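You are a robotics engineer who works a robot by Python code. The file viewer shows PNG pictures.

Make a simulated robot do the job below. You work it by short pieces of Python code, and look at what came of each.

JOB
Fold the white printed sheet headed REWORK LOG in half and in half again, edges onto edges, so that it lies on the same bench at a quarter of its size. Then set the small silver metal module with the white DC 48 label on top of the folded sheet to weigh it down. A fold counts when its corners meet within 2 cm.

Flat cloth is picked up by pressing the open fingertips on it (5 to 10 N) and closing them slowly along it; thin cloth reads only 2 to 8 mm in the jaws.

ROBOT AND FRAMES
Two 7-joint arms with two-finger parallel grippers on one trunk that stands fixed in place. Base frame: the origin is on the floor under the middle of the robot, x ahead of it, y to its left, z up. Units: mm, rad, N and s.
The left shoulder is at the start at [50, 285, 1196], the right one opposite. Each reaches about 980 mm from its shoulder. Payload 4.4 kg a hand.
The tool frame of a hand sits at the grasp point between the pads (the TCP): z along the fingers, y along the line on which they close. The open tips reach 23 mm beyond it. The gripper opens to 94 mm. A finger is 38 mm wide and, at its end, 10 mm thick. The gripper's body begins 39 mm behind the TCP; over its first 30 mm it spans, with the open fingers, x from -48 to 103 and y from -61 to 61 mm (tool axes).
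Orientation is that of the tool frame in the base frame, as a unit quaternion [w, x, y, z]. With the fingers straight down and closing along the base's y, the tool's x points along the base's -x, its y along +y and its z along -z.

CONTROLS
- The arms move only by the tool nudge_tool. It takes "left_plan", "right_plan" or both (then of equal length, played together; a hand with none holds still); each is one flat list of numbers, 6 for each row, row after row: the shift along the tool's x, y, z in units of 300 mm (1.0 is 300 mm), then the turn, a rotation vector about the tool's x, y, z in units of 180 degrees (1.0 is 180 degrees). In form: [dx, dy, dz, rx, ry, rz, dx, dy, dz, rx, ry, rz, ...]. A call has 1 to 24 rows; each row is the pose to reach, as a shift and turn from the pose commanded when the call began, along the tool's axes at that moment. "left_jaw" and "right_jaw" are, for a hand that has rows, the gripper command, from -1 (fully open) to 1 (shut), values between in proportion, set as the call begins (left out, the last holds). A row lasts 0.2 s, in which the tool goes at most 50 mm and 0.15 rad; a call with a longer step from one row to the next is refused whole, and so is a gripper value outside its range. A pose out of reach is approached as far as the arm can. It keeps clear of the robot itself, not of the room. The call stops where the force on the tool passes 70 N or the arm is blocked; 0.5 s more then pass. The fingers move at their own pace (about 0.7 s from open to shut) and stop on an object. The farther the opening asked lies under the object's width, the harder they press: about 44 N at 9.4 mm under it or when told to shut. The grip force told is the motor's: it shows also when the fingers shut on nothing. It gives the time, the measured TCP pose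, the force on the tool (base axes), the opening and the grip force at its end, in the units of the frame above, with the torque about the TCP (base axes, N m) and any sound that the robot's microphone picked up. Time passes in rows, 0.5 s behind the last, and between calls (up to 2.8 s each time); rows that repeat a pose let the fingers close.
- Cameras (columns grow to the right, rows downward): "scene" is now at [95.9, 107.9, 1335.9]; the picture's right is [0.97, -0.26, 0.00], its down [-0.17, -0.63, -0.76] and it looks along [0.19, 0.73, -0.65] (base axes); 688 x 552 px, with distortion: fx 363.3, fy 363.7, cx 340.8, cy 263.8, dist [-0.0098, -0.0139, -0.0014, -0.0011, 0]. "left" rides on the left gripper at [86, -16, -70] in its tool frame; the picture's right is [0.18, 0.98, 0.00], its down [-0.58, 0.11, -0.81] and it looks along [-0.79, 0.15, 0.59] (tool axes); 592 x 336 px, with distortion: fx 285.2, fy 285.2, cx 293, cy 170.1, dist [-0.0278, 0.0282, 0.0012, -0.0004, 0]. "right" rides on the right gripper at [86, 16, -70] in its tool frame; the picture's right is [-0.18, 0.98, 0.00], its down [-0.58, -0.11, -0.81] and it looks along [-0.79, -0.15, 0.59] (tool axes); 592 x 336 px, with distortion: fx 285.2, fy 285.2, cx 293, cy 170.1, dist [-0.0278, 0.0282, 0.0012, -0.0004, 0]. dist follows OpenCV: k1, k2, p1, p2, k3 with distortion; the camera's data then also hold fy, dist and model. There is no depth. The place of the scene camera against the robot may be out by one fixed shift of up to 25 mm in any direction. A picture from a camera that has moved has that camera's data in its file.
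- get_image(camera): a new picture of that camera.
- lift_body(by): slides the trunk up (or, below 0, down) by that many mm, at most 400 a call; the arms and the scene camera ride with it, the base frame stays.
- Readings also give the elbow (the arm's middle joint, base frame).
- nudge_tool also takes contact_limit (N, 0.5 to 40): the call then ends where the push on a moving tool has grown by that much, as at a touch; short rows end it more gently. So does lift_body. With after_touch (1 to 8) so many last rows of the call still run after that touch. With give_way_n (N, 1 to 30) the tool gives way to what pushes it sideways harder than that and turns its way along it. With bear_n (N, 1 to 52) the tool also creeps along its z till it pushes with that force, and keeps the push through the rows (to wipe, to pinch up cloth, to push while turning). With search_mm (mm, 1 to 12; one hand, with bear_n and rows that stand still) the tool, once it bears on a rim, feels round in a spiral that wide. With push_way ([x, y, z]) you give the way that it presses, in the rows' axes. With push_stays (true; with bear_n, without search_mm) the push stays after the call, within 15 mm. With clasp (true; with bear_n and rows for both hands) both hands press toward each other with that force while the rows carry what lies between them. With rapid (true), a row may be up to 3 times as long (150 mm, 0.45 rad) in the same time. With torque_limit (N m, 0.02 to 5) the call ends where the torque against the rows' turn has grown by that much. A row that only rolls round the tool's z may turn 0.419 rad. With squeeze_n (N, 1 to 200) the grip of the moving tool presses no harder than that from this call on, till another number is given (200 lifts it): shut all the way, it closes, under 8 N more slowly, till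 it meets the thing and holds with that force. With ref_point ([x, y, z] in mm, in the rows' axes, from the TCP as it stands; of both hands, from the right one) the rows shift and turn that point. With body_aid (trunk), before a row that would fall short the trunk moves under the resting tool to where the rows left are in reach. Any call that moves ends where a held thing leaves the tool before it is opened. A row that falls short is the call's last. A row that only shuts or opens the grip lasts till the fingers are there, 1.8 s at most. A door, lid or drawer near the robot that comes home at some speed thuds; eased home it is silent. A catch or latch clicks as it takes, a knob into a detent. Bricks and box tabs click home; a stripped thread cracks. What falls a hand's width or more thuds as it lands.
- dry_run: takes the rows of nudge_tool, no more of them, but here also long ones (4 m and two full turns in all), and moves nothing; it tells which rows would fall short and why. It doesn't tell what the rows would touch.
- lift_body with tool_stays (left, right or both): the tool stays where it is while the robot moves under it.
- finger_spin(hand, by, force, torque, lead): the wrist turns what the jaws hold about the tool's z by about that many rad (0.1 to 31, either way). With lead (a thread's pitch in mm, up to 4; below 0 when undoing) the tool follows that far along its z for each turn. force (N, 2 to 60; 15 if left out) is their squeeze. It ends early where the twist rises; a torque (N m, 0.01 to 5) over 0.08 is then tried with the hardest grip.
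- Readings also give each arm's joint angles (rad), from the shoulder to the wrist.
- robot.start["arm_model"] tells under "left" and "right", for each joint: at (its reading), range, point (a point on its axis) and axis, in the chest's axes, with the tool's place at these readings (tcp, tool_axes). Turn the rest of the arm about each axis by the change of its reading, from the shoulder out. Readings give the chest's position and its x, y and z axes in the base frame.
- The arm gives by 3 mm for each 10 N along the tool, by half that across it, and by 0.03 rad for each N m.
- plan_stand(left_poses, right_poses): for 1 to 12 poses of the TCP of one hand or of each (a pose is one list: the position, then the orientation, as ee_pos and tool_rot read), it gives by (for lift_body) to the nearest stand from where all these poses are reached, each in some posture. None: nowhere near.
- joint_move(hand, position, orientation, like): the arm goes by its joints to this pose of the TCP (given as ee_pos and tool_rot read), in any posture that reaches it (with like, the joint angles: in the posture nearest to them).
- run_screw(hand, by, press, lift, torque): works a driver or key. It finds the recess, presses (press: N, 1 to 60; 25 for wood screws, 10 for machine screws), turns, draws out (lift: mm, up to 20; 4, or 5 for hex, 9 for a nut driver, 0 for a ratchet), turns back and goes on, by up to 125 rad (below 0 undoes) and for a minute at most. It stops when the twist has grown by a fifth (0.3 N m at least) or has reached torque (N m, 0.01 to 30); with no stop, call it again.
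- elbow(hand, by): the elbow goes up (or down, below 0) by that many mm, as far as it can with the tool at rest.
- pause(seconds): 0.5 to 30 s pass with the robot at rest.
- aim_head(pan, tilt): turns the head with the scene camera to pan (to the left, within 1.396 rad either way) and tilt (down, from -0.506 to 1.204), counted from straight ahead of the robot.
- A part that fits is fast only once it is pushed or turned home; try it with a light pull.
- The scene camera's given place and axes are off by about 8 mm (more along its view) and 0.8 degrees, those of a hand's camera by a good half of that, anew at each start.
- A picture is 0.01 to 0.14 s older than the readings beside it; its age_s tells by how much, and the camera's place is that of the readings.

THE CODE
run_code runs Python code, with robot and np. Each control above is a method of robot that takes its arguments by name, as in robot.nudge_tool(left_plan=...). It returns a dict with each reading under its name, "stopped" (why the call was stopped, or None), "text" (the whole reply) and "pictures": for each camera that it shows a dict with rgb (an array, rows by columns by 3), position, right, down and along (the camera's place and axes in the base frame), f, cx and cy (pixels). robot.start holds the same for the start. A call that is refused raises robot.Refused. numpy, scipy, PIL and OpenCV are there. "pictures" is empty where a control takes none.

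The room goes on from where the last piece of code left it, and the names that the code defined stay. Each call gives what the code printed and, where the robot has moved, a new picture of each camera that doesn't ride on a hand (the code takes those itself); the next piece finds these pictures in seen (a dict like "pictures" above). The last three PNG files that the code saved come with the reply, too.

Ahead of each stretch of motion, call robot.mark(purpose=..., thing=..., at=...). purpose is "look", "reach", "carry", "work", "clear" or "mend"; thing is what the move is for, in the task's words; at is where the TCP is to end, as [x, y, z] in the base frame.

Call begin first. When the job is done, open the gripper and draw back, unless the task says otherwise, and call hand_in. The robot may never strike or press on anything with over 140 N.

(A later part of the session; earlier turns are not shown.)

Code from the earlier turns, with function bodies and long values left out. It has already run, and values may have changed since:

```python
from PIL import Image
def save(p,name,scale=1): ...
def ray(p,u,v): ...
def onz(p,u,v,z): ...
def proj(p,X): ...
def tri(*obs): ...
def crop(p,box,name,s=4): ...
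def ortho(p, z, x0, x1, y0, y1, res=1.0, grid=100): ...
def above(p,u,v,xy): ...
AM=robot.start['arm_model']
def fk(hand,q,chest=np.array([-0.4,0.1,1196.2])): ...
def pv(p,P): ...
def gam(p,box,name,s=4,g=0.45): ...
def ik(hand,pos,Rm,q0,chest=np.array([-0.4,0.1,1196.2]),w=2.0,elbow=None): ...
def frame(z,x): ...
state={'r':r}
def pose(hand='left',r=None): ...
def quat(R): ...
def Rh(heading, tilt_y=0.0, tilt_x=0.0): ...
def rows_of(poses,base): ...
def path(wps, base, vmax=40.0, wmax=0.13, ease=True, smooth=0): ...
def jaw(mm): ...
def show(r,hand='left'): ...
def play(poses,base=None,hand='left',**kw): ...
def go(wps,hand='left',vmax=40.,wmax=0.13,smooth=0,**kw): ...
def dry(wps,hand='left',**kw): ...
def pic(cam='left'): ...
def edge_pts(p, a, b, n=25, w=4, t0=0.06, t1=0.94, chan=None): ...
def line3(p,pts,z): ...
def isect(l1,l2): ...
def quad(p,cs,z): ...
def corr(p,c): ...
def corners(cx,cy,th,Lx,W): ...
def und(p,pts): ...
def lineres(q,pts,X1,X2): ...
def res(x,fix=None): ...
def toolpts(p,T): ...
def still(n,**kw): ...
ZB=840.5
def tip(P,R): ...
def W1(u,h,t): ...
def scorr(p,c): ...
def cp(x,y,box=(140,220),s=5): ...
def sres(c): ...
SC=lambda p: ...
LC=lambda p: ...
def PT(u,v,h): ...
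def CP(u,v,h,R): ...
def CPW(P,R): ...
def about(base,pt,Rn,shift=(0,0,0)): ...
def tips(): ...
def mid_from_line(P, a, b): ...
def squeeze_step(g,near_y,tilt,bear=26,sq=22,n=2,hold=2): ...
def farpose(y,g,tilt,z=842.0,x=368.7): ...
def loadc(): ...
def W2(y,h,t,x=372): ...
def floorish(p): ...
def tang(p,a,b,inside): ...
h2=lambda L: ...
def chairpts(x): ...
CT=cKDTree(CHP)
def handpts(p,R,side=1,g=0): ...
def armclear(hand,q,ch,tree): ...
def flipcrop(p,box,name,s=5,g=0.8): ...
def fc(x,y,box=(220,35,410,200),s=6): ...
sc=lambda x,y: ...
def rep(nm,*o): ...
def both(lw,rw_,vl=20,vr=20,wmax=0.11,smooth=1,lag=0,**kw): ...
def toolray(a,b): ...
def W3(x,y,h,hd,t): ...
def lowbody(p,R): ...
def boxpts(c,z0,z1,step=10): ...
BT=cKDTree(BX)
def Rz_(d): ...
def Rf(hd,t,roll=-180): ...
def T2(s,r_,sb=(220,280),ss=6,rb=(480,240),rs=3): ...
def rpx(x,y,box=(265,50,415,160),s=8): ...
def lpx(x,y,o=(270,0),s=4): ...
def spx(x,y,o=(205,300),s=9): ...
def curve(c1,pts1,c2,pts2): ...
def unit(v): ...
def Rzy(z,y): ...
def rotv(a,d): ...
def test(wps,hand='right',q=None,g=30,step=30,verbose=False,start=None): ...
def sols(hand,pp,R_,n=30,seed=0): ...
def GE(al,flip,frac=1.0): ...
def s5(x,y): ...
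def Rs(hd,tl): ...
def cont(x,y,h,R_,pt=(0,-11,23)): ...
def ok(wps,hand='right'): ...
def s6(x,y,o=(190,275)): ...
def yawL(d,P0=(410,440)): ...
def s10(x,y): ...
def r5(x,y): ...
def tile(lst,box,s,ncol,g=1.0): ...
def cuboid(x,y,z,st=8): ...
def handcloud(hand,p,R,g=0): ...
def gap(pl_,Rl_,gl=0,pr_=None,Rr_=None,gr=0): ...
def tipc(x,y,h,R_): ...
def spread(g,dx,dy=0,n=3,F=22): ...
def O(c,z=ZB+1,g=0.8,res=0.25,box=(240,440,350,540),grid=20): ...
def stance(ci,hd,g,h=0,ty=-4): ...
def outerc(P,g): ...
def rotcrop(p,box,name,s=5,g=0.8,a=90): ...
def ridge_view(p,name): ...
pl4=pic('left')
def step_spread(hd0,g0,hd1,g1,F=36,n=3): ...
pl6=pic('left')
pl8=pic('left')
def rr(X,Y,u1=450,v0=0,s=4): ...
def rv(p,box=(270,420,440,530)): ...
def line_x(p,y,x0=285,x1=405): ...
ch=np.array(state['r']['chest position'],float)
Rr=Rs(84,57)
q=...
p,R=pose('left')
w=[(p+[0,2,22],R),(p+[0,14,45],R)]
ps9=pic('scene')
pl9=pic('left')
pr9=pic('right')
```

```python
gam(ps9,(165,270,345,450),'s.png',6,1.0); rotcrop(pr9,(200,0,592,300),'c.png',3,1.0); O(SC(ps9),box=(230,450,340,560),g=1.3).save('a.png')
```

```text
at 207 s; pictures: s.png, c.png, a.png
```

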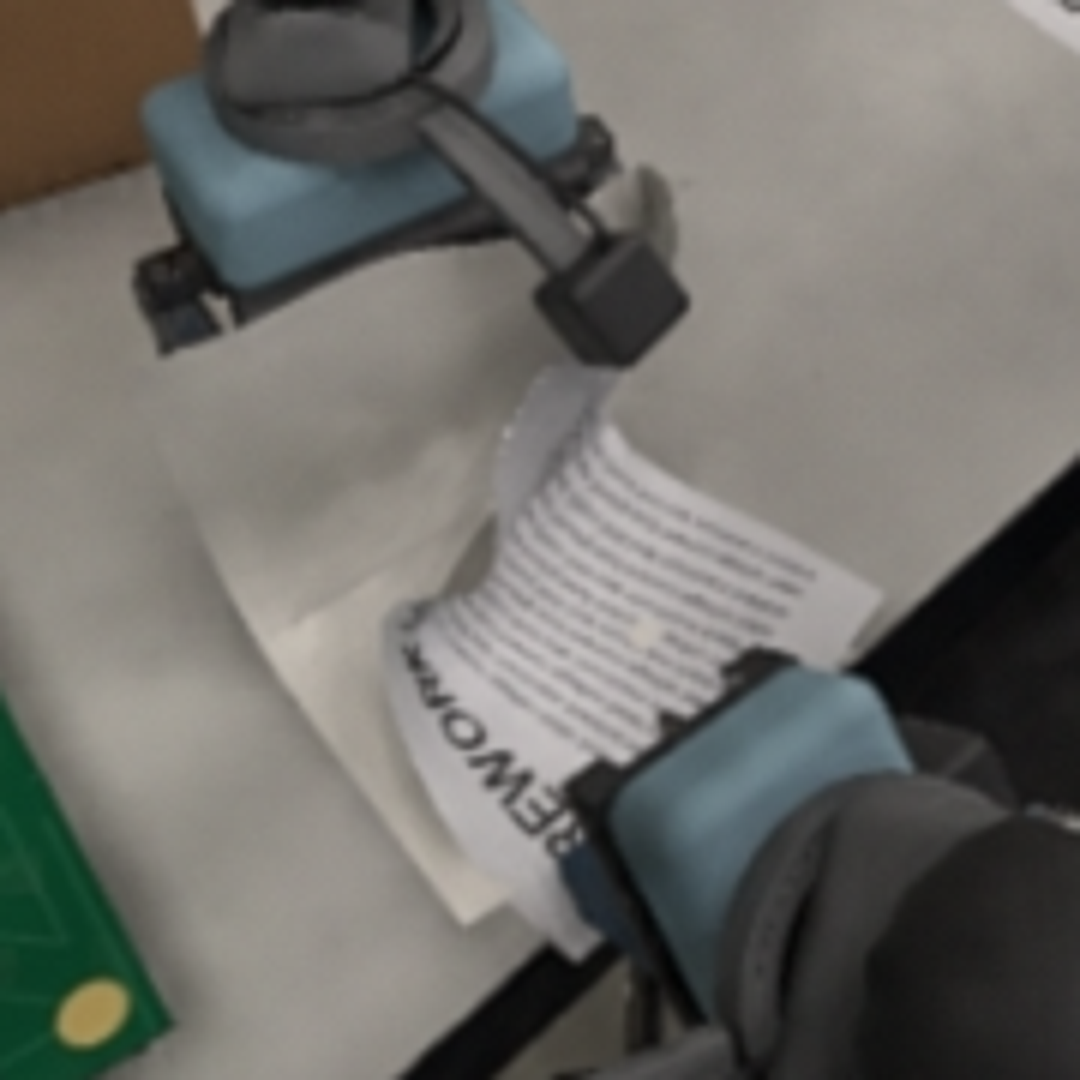

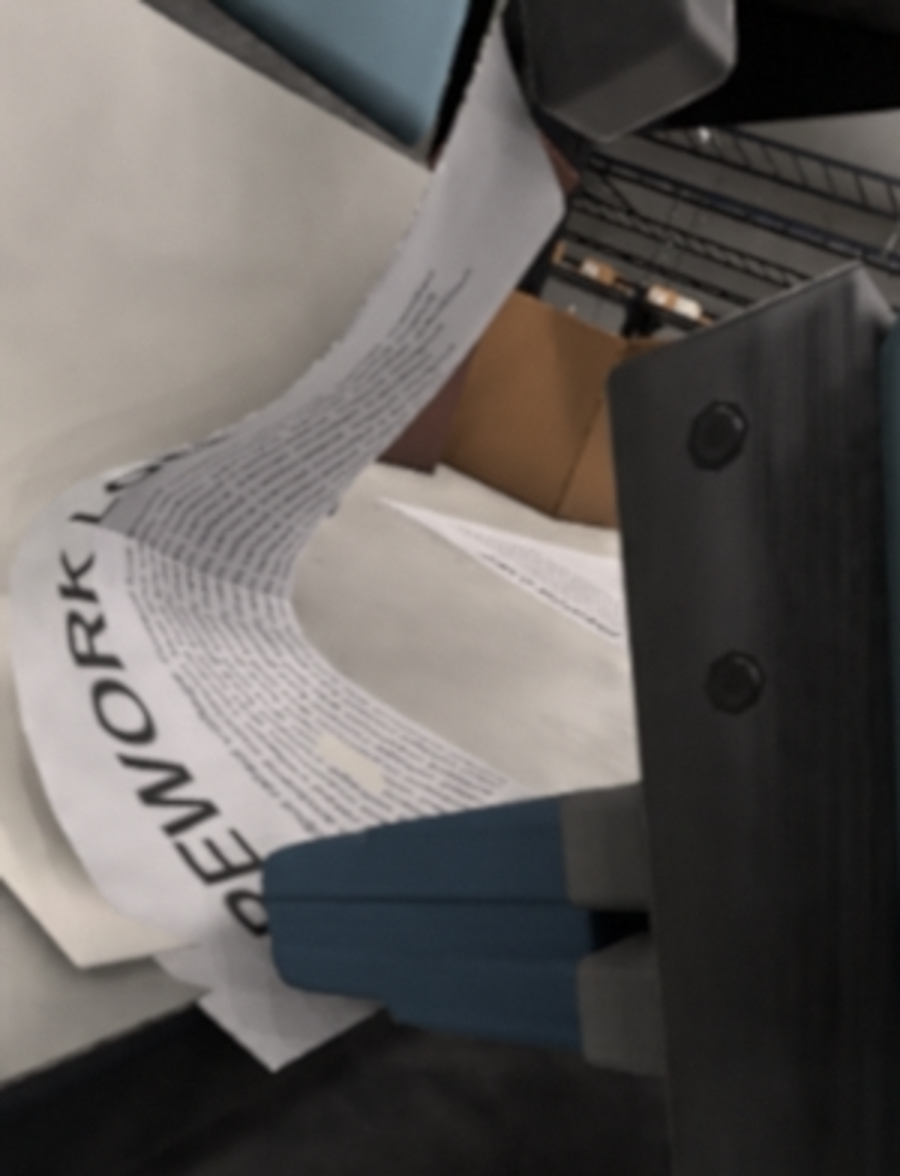

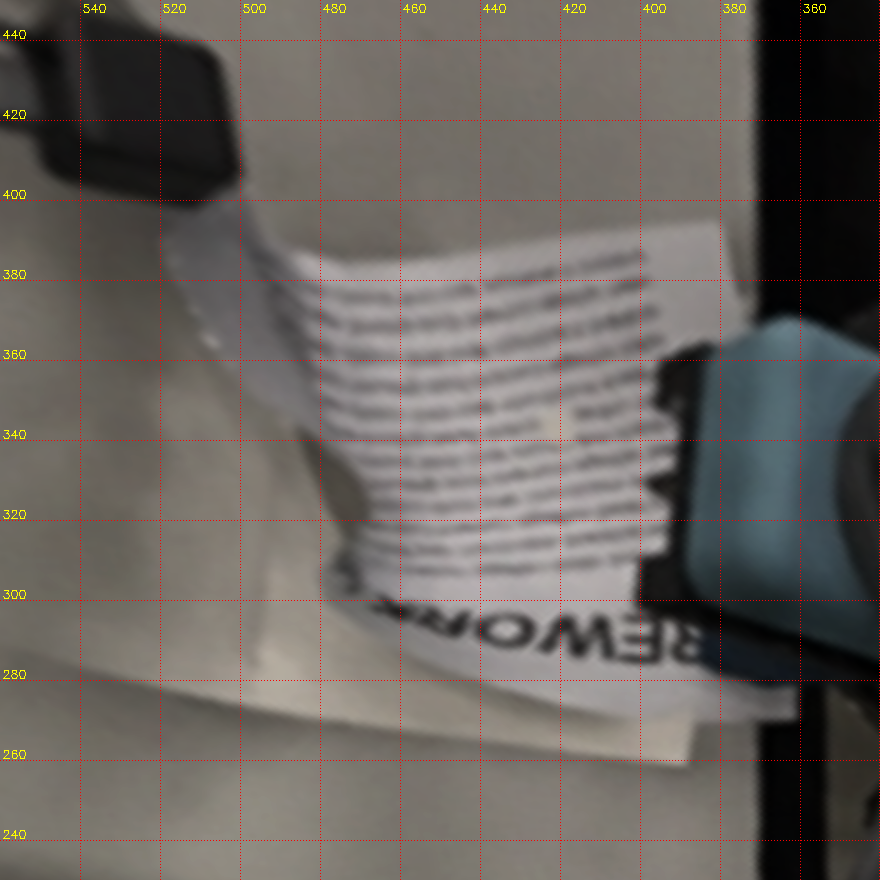

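```python
Rr=Rs(84,57)
w=[cont(300,366,16,Rr),cont(355,392,16,Rr),cont(368,402,6,Rr)]
print([round(gap(*pose('left'),94,*x)) for x in w], round(CT.query(handcloud('right',*w[-1]))[0].min()))
robot.mark(purpose='mend',thing='REWORK LOG sheet',at=[float(v) for v in cont(368,402,0,Rr)[0]])
if ok(w):
    r=go(w,hand='right',vmax=22,smooth=1)
ps10=pic('scene'); pr10=pic('right')
gam(ps10,(165,270,345,450),'s.png',6,1.0); rotcrop(pr10,(150,0,592,300),'c.png',3,1.0)
```

```text
[55, 21, 15] 46
every row is in reach
t 209.4 stopped None pos [363.5, 386.7, 869.0] F [0.3, 0.4, 0.9] T [0.03, -0.02, 0.0] open 0.0 grip 33.9 elbow [413.1, -139.4, 1022.7] q [1.185, -0.312, -1.792, 1.4, -2.477, 0.513, -0.902] chest z 1177.0
  > right joints allow a turn about the tool's z of: [1.222, -2.618]
at 210 s; pictures: scene, s.png, c.png
```

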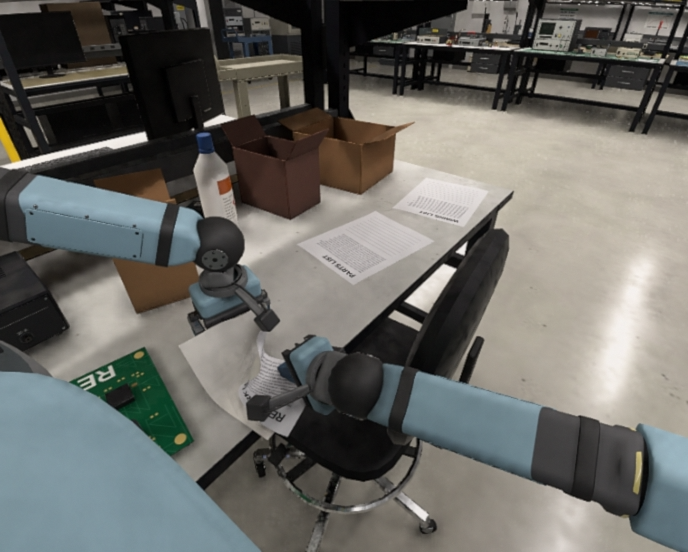

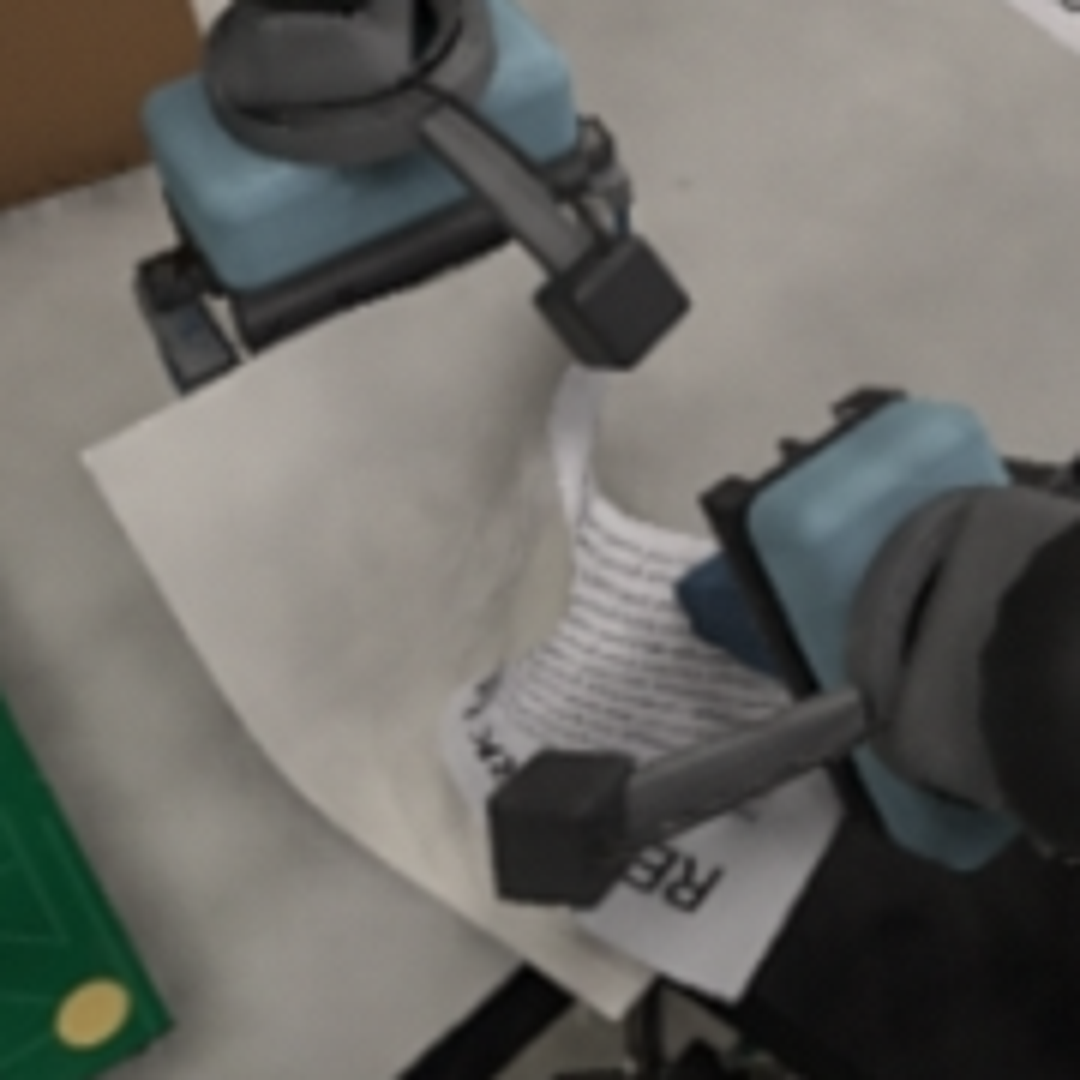

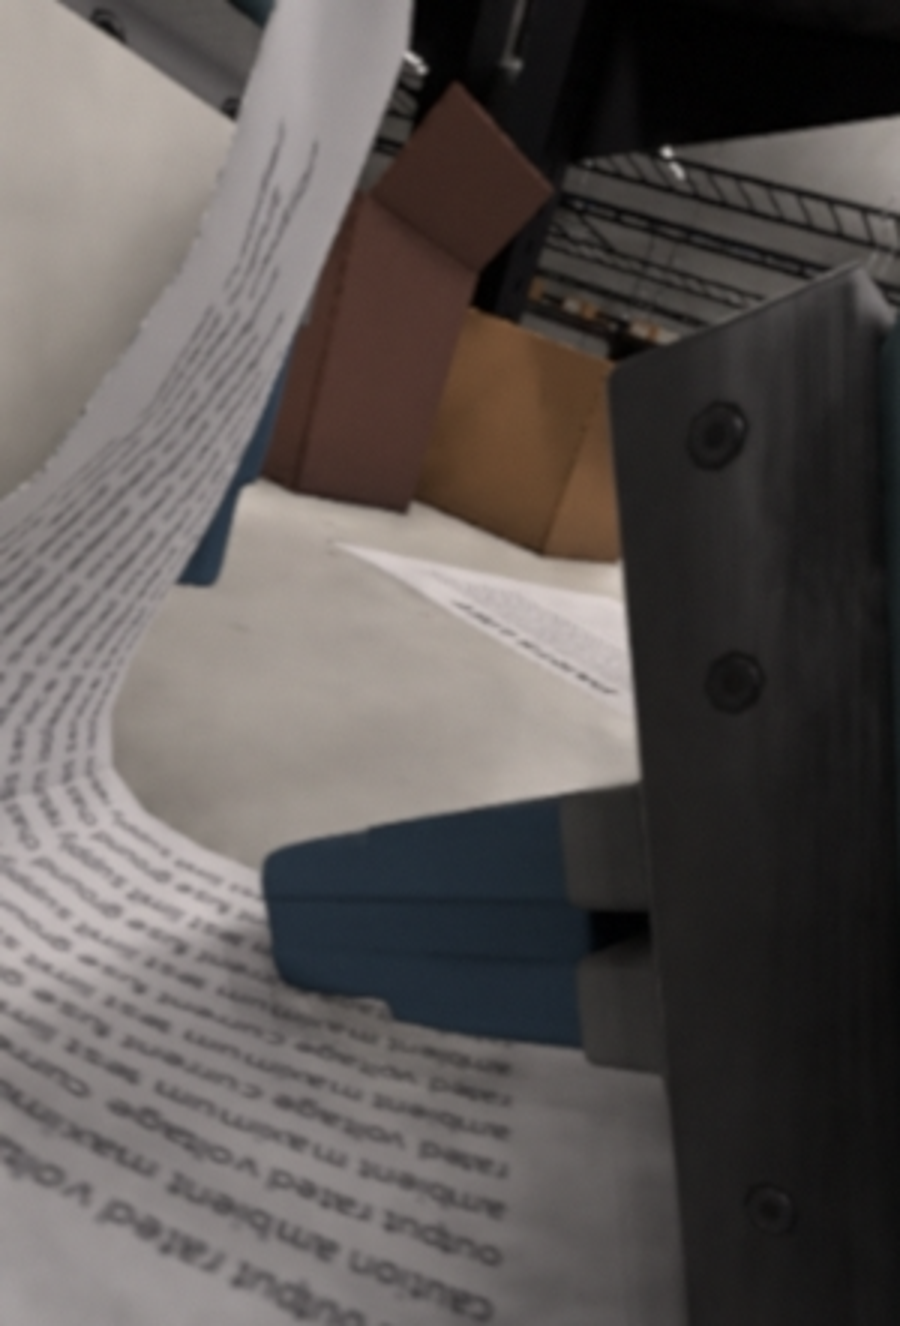

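```python
P=cont(368,402,0.5,Rr)
r=play([P,P],hand='right')
r=play([pose('right')]*3,hand='right',bear_n=9,push_stays=True,push_way=[float(v) for v in pose('right')[1].T@np.array([0,0,-1.])]) if False else r
print(r['text'])
ps11=pic('scene'); O(SC(ps11),box=(220,440,300,560),g=1.3).save('a.png')
```

```text
t 210.1 stopped None pos [368.3, 389.1, 862.1] F [-0.7, -1.2, 0.9] T [-0.01, -0.02, 0.02] open 0.0 grip 33.6 elbow [410.6, -135.9, 1025.7] q [1.18, -0.316, -1.799, 1.381, -2.473, 0.497, -0.909] chest z 1177.0
  > right joints allow a turn about the tool's z of: [1.222, -2.618]
time_s: 210.1
left_ee_pos: [344.5, 511.6, 899.2]
left_tool_rot: [0.026, -0.628, 0.778, 0.02]
left_force: [0.0, -0.5, -0.2]
left_torque: [-0.02, 0.0, -0.03]
left_opening: 94.2
left_finger_force: 0.1
left_joint angles: [0.67, 1.709, -1.086, 2.274, 1.318, -1.215, 2.012]
left_elbow: [32.6, 702.6, 1212.1]
right_ee_pos: [368.3, 389.1, 862.1]
right_tool_rot: [0.026, 0.046, 0.877, 0.477]
right_force: [-0.7, -1.2, 0.9]
right_torque: [-0.01, -0.02, 0.02]
right_opening: 0.0
right_finger_force: 33.6
right_joint angles: [1.18, -0.316, -1.799, 1.381, -2.473, 0.497, -0.909]
right_elbow: [410.6, -135.9, 1025.7]
right joints allow a turn about the tool's z of: [1.222, -2.618]
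trunk travel left (down, up): [-256.0, 308.0]
chest position: [0.3, 0.8, 1177.0]
chest axes: [[1.0, 0.0, -0.0001], [0.0, 1.0, -0.0001], [0.0001, 0.0001, 1.0]]
head pan, tilt: [0.698, 0.62]
at 211 s; pictures: scene, a.png
```

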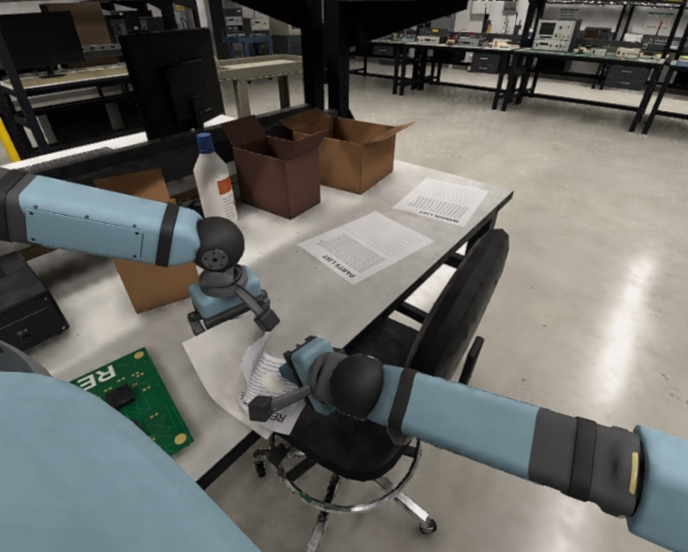

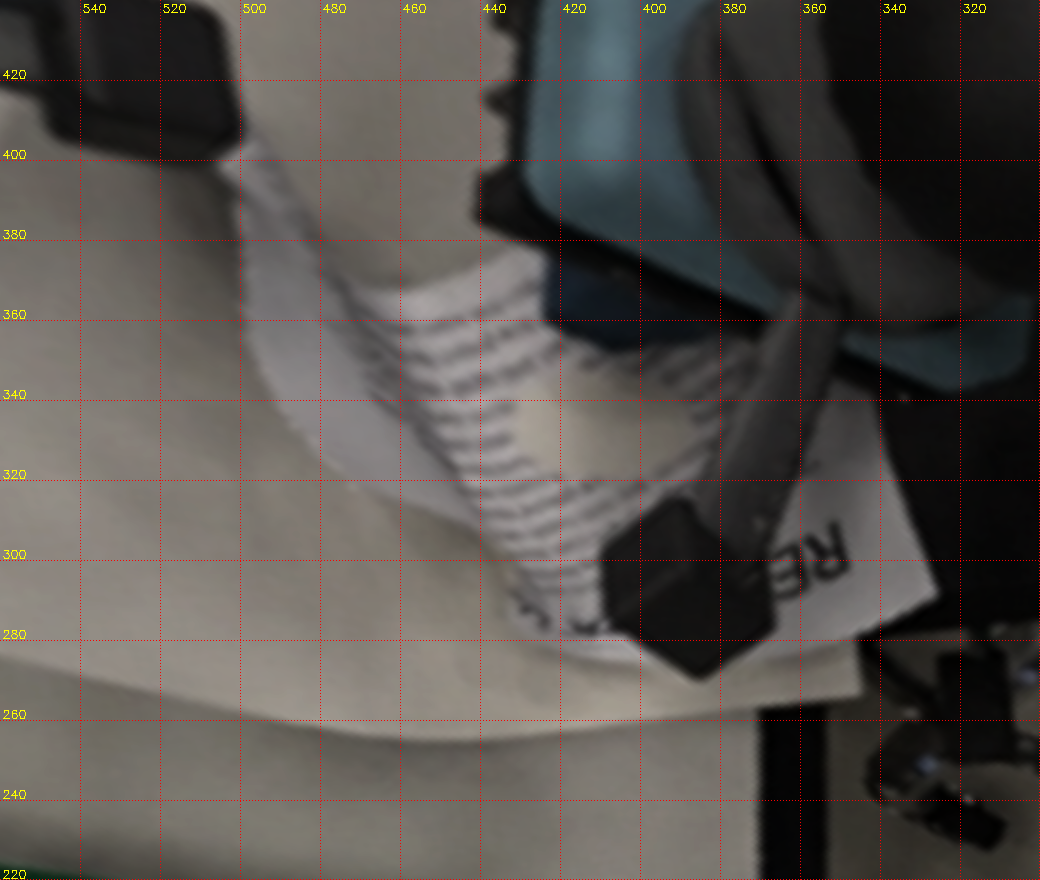

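```python
def pinR(F=10,n=3):
    R=pose('right')[1]
    r=robot.nudge_tool(right_plan=[0.]*6*n,bear_n=F,push_stays=True,push_way=[float(v) for v in R.T@np.array([0,0,-1.])]); state['r']=r; show(r,'right'); return r
r=pinR(10)
p,R=pose('left'); w=[(p+[0,25,35],Rh(85)),(p+[0,55,110],Rh(90))]
q=np.array(state['r']['left_joint angles'])
for P in w: q,e=ik('left',P[0],P[1],q,ch); print(q.round(2),round(e,1),armclear('left',q,ch,BT))
robot.mark(purpose='mend',thing='REWORK LOG sheet',at=[float(v) for v in w[-1][0]])
if ok(w,'left'): r=go(w,vmax=25,smooth=1)
ps12=pic('scene'); pr12=pic('right'); pl12=pic('left')
gam(ps12,(165,270,345,450),'s.png',6,1.0); rotcrop(pr12,(150,0,592,300),'c.png',3,1.0); save(pl12,'l.png',2)
```

```text
t 211.7 stopped None pos [367.4, 388.4, 861.8] F [1.6, 0.6, 11.1] T [0.2, 0.1, -0.04] open 0.0 grip 33.4 elbow [412.3, -138.1, 1022.2] q [1.173, -0.314, -1.799, 1.377, -2.475, 0.49, -0.909] chest z 1177.1
  > right joints allow a turn about the tool's z of: [1.222, -2.618]
[ 0.72  1.79 -1.06  2.23  1.5  -1.21  1.98] 0.0 (128, 119)
[ 0.8   1.89 -0.97  2.2   1.67 -1.33  1.94] 0.0 (139, 83)
every row is in reach
t 214.2 stopped None pos [344.5, 566.1, 1010.7] F [-0.1, -0.3, 0.7] T [-0.02, -0.03, -0.02] open 94.2 grip 0.1 elbow [-25.8, 690.8, 1264.1] q [0.806, 1.887, -0.974, 2.197, 1.667, -1.326, 1.937] chest z 1177.2
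  > left joints allow a turn about the tool's z of: [4.887, -1.047]
at 214 s; pictures: scene, s.png, c.png, l.png
```

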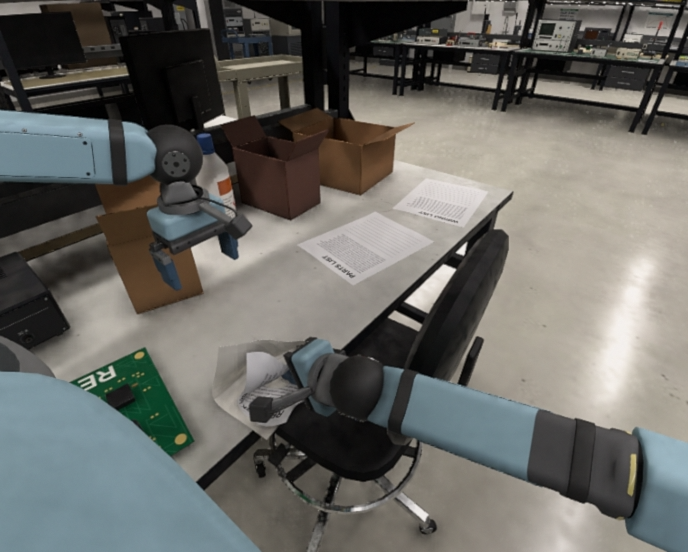

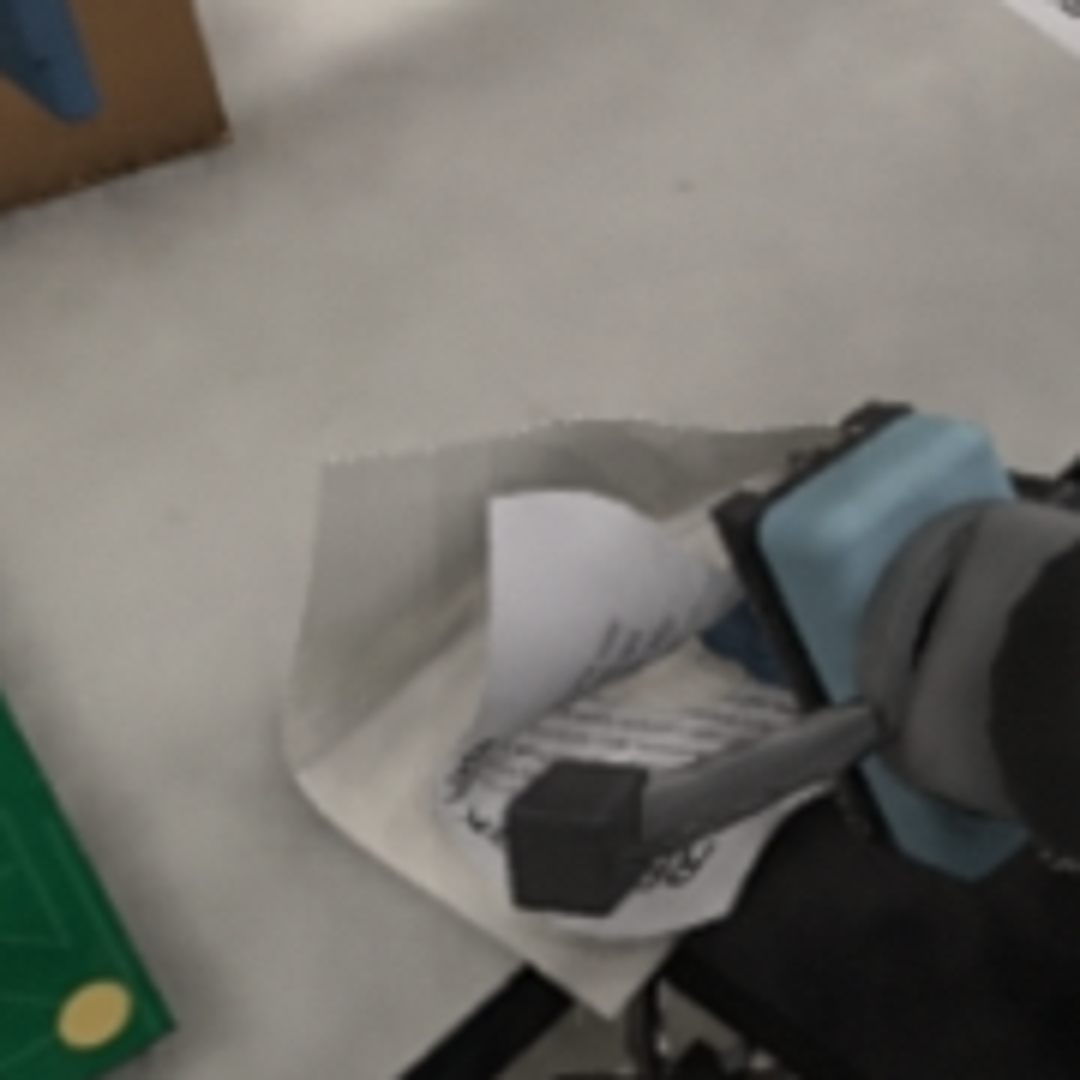

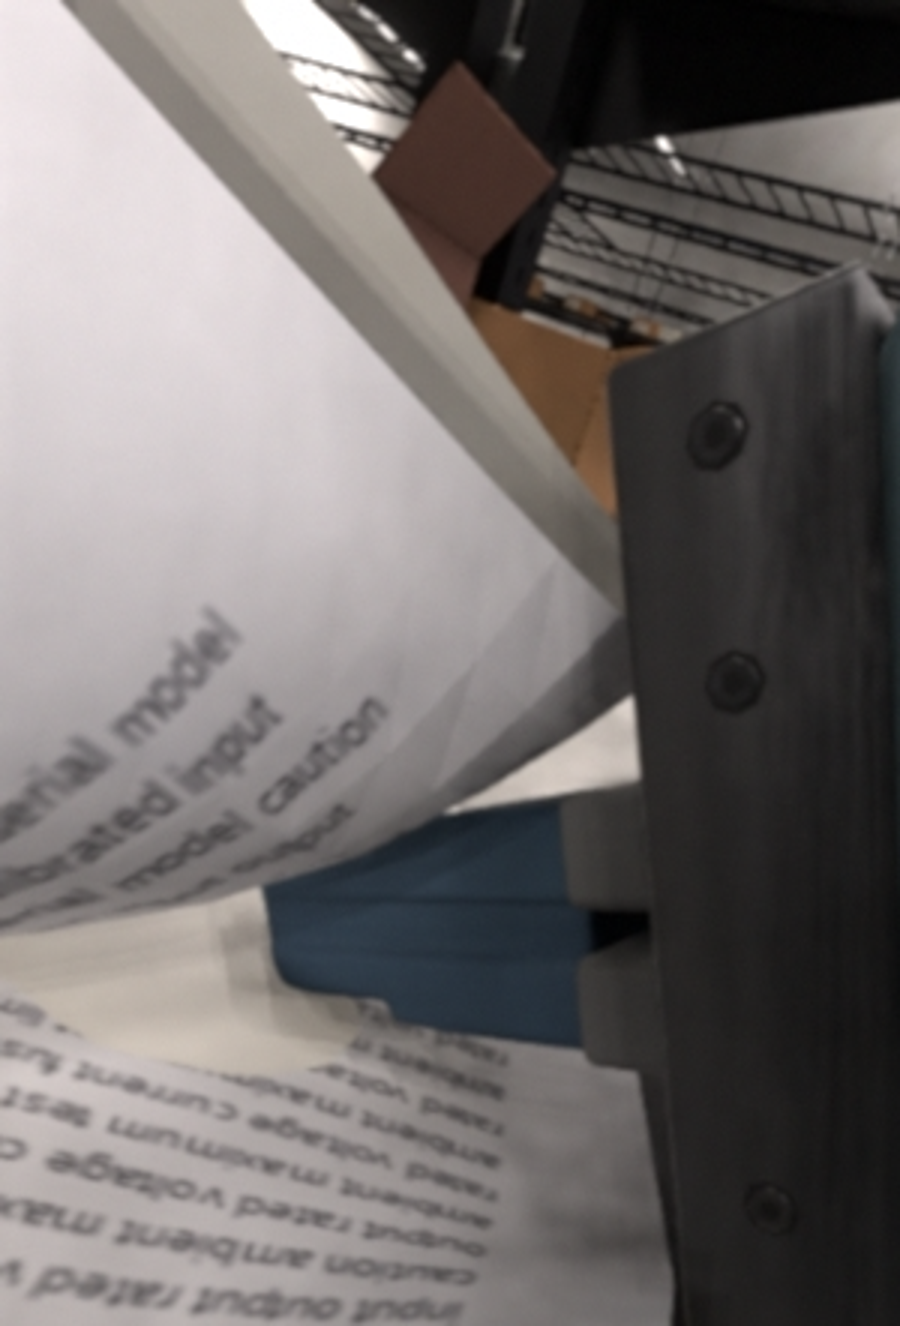

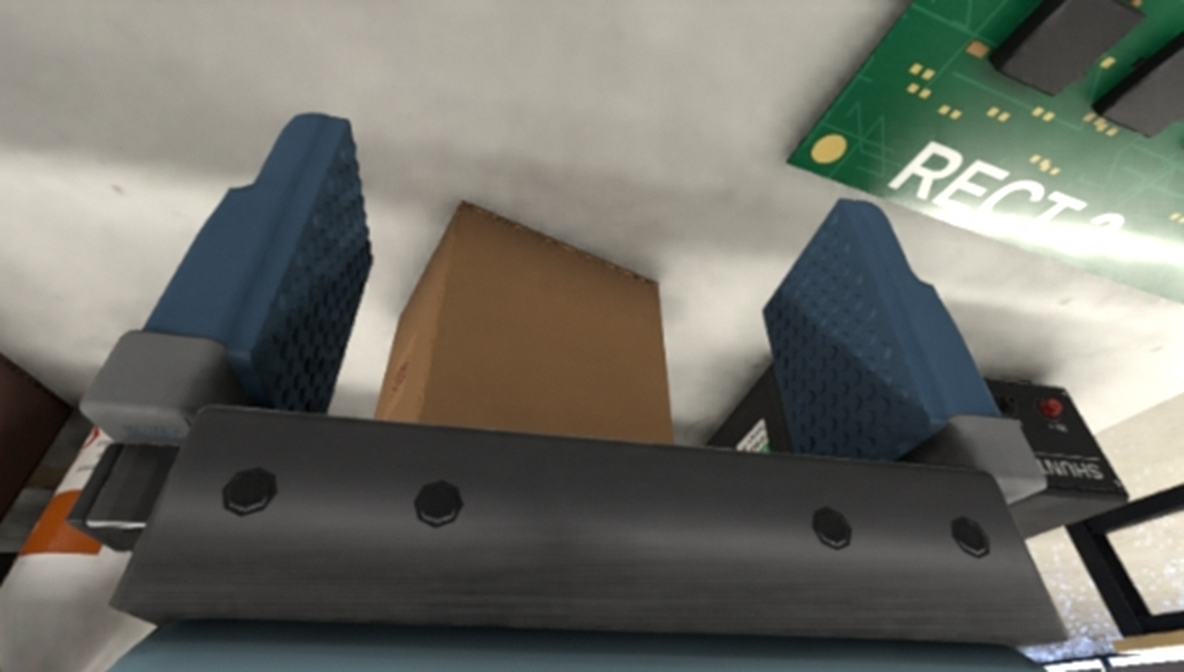

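```python
w=[tipc(328,505,150,Rh(0)),tipc(308,430,135,Rh(-85))]
print([round(gap(*x,0)) for x in w])
robot.mark(purpose='mend',thing='REWORK LOG sheet',at=[float(v) for v in w[-1][0]])
if ok(w,'left'): r=go(w,vmax=25,wmax=0.145,smooth=1,left_jaw=1.0)
ps13=pic('scene'); pl13=pic('left')
gam(ps13,(165,270,345,450),'s.png',6,1.0); save(pl13,'l.png',2)
```

```text
[123, 56]
every row is in reach
t 219.4 stopped None pos [307.4, 429.1, 997.4] F [-0.3, -0.4, -0.4] T [-0.03, -0.01, 0.0] open 0.0 grip 24.1 elbow [22.7, 701.6, 1221.3] q [0.799, 1.73, -0.913, 2.499, 1.552, -1.419, -0.668] chest z 1176.4
  > left joints allow a turn about the tool's z of: [2.269, -3.665]
at 219 s; pictures: scene, s.png, l.png
```

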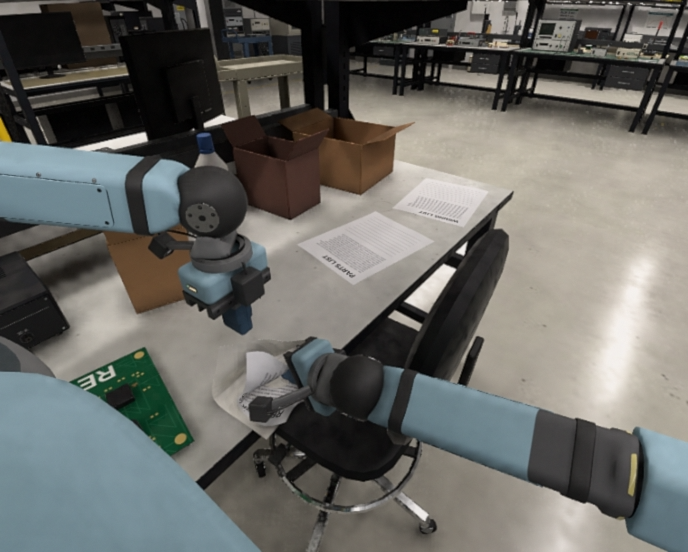

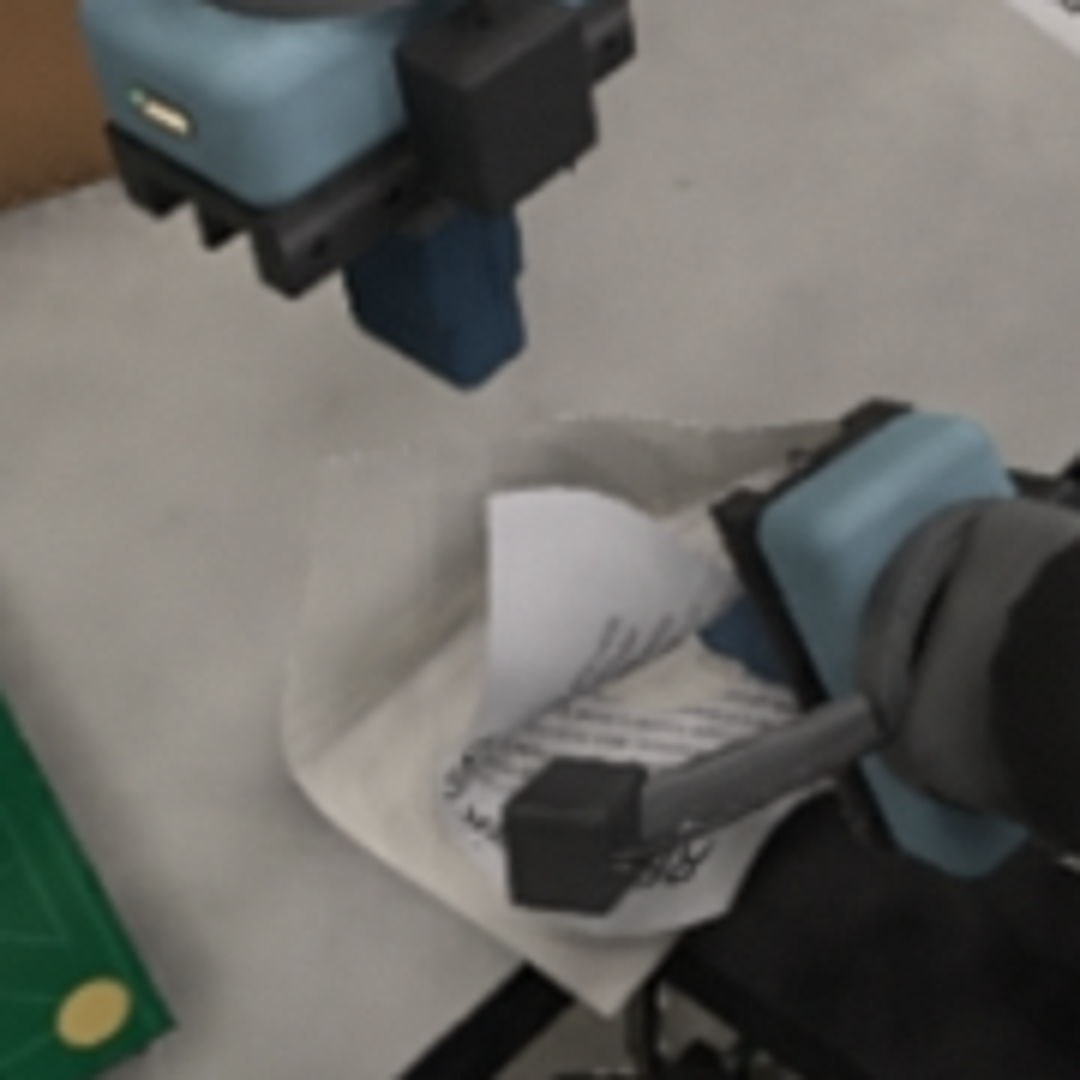

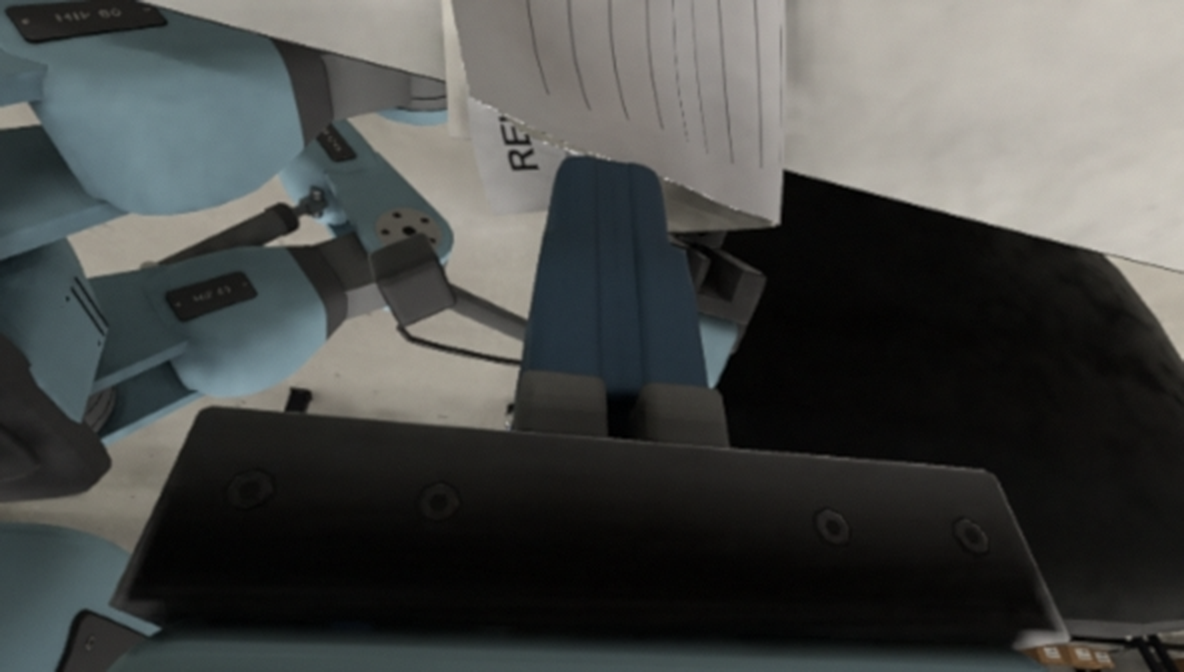

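```python
S=SC(ps13); L=LC(pl13); o=(165,270)
h2=lambda x,y:(x/2-.5,y/2-.5)
print('A corner',tri((S,*s6(325,460,o)),(L,*h2(470,100))))
print("A' corner",tri((S,*s6(612,1017,o)),(L,*h2(449,135))))
print("B' corner",tri((S,*s6(728,912,o)),(L,*h2(493,213))))
print('hinge end',tri((L,*h2(778,222)),(pr12,*rr(640,640,592,0,3))))
for z in (900,910,920,930,940,950): 
    X=onz(S,*s6(492,497,o),z); print('B corner?',X.round(),proj(L,X)[0].round()*2,proj(pr12,X)[0].round())
print('A ridge end',onz(S,*s6(300,775,o),ZB+2).round(),'B ridge end',[onz(S,*s6(440,790,o),ZB+h).round() for h in (5,15,25)])
print(curve(S,[s6(*a,o) for a in [(400,450),(500,432),(600,420),(700,428),(800,427)]],L,[h2(*b) for b in [(470,100),(520,125),(570,150),(670,182),(720,200),(778,222)]]))
save(pr12,'r.png',2)
```

```text
A corner (array([279.73, 438.89, 951.33]), [array([ 0.1, -0.1]), array([-0.3, -0.2])])
A' corner (array([267.51, 346.5 , 837.32]), [array([-0.2,  0.2]), array([0.4, 0.2])])
B' corner (array([293.02, 330.84, 865.42]), [array([-0.3,  0.3]), array([0.5, 0.3])])
hinge end (array([398.18, 388.76, 895.52]), [array([-0.4, -4.3]), array([3.2, 7.4])])
B corner? [320. 443. 900.] [638.  22.] [488. -56.]
B corner? [316. 435. 910.] [614.  64.] [538. -63.]
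B corner? [311. 427. 920.] [592. 104.] [615. -76.]
B corner? [307. 418. 930.] [568. 146.] [ 760. -110.]
B corner? [302. 410. 940.] [544. 190.] [1205. -238.]
B corner? [298. 402. 950.] [520. 232.] [ 4765. -1225.]
A ridge end [257. 454. 842.] B ridge end [array([276., 421., 846.]), array([273., 414., 856.]), array([270., 407., 866.])]
   [294. 432. 947.] 0.1 1.21
   [316. 424. 941.] 0.1 2.36
   [339. 416. 932.] 0.1 3.04
   [360. 406. 919.] 0.1 3.89
   [383. 395. 907.] 0.0 4.62
[[294.37 432.21 946.96]
 [315.9  424.33 940.67]
 [338.62 416.48 931.69]
 [359.7  405.56 918.91]
 [383.19 394.92 907.32]]
at 219 s; pictures: r.png
```

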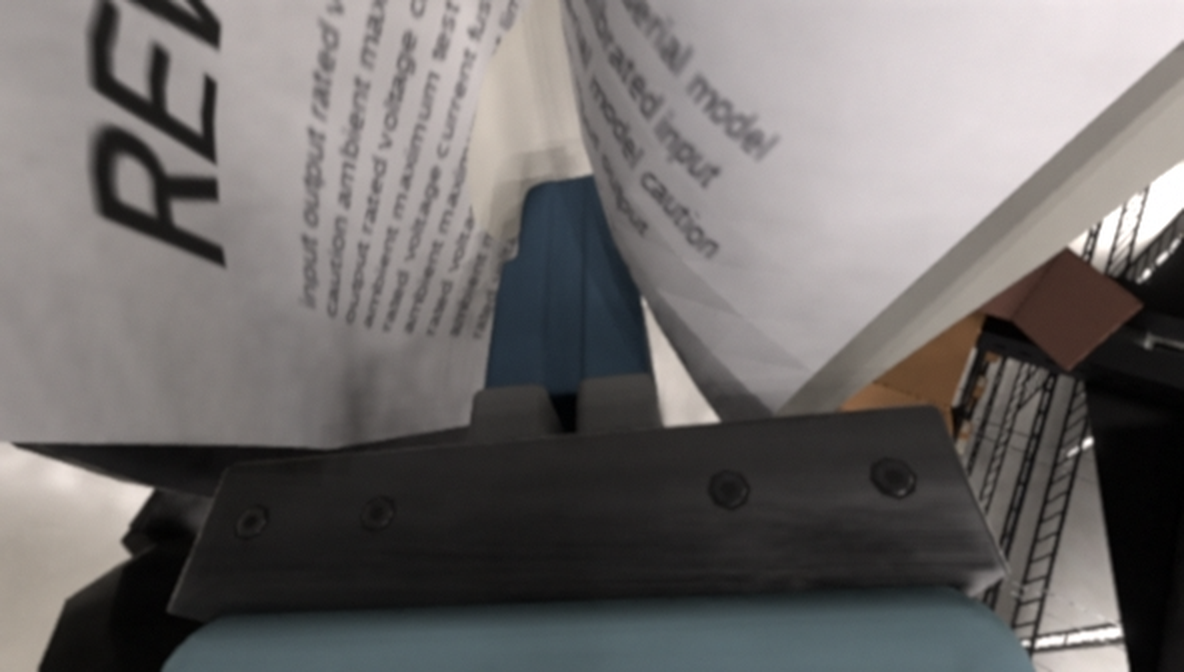

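```python
for a,b in [((612,620),(775,150)),((635,622),(715,185)),((668,618),(715,248))]:
    print(tri((S,*s6(*a,o)),(pr12,*h2(*b))))
print(pr12['position'])
print(curve(S,[s6(*a,o) for a in [(530,492),(580,492),(620,505),(660,525),(700,550)]],pr12,[h2(*b) for b in [(1184,40),(1000,200),(880,312),(780,410)]]))
for hd in (-90,-75,-60):
    print(hd,[round(gap(*tipc(x,y,h,Rh(hd)),0)) for x,y,h in [(318,372,110),(318,375,80),(318,378,65),(320,385,60),(316,400,65),(312,420,70),(305,460,72)]])
print(ok([tipc(318,378,110,Rh(-80)),tipc(318,380,66,Rh(-80)),tipc(305,460,72,Rh(-76)),tipc(290,535,0,Rh(-76))],'left'))
```

```text
(array([318.36, 392.12, 894.84]), [array([1.3, 0.1]), array([ 4.8, -9. ])])
(array([324.2 , 391.21, 888.56]), [array([1.5, 0.4]), array([ 5.5, -8.5])])
(array([328.7 , 384.99, 890.85]), [array([0.9, 0.4]), array([ 4., -5.])])
[276.1 345.3 911.4]
   [318. 416. 924.] 18.5 0.0
   [326. 411. 921.] 0.4 0.45
   [332. 404. 916.] 0.4 0.96
   [336. 395. 912.] 0.1 1.58
   [339. 385. 907.] 0.1 2.25
[[318.47 416.27 924.01]
 [325.74 410.87 920.9 ]
 [331.69 403.7  916.3 ]
 [335.95 394.78 911.94]
 [339.31 384.62 907.47]]
-90 [8, 5, 3, 2, 9, 19, 54]
-75 [4, 2, 3, 2, 4, 20, 56]
-60 [5, 3, 3, 3, 4, 24, 56]
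left hand would fall short: row 1 (row 1: joint 4 at its end (1 is at the shoulder); short by 19.0 mm and 0.035 rad; another posture of the arm reaches the last pose; with body_aid the robot looks for a place from which the rows are in reach)
False
at 219 s; pictures: scene
```

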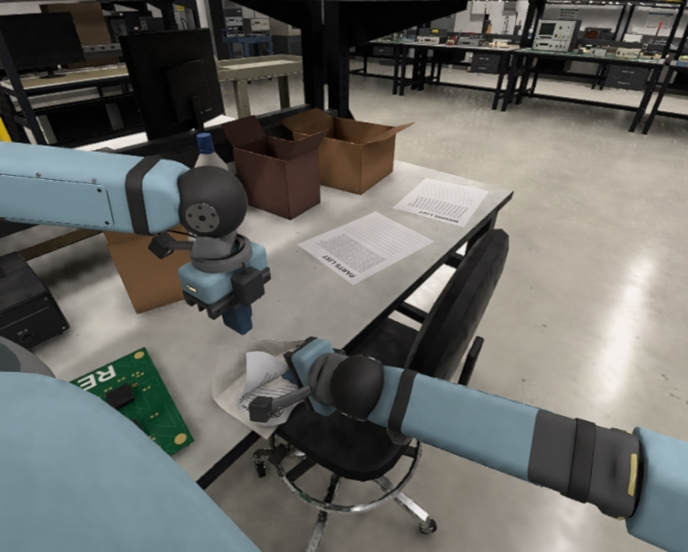

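```python
for hd,ty,tx in [(-85,-15,0),(-85,-25,0),(-85,-20,10),(-85,-20,-10),(-70,-20,0),(-100,-20,0)]:
    R=Rh(hd,tilt_y=ty,tilt_x=tx); pts=[(318,392,112),(318,390,85),(318,390,66),(318,385,60)]
    print(hd,ty,tx,R[:,2].round(2),[round(gap(*tipc(x,y,h,R),0)) for x,y,h in pts],end=' '); ok([tipc(x,y,h,R) for x,y,h in pts],'left')
```

```text
-85 -15 0 [ 0.02 -0.26 -0.97] [19, 8, 5, 5] every row is in reach
-85 -25 0 [ 0.04 -0.42 -0.91] [22, 9, 6, 6] every row is in reach
-85 -20 10 [-0.13 -0.35 -0.93] [19, 8, 2, 1] every row is in reach
-85 -20 -10 [ 0.19 -0.33 -0.93] [22, 10, 10, 7] every row is in reach
-70 -20 0 [ 0.12 -0.32 -0.94] [21, 7, 5, 5] every row is in reach
-100 -20 0 [-0.06 -0.34 -0.94] [21, 12, 8, 7] every row is in reach
at 219 s; pictures: scene
```

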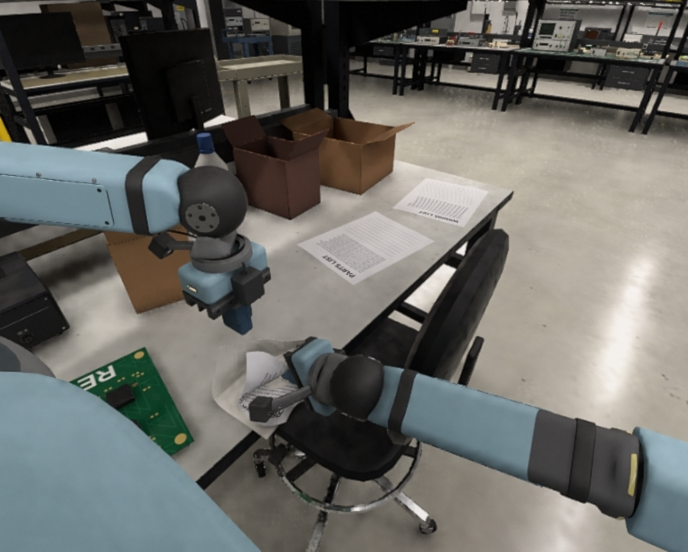

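```python
Ra=Rh(-90,tilt_y=-15,tilt_x=-12)
w=[tipc(311,396,116,Ra),tipc(312,390,88,Ra),tipc(313,391,68,Ra),tipc(319,422,70,Rh(-85,tilt_y=-8,tilt_x=-7)),tipc(315,455,72,Rh(-78))]
pp=path(w,pose('left'),18,0.1,smooth=1); print(len(pp),[round(gap(*x,0)) for x in pp])
robot.mark(purpose='mend',thing='REWORK LOG sheet',at=[float(v) for v in w[-1][0]])
if ok(w,'left'): r=go(w,vmax=18,wmax=0.1,smooth=1)
ps14=pic('scene'); pl14=pic('left'); pr14=pic('right')
gam(ps14,(165,270,345,450),'s.png',6,1.0); save(pl14,'l.png',2); rotcrop(pr14,(150,0,592,300),'c.png',3,1.0)
```

```text
12 [50, 44, 37, 30, 20, 11, 8, 15, 22, 34, 45, 51]
left hand would fall short: row 1, 2, 3 (row 1: joint 4 at its end (1 is at the shoulder); short by 23.0 mm and 0.244 rad; another posture of the arm reaches the last pose; with body_aid the robot looks for a place from which the rows are in reach)
at 219 s; pictures: scene, s.png, l.png, c.png
```

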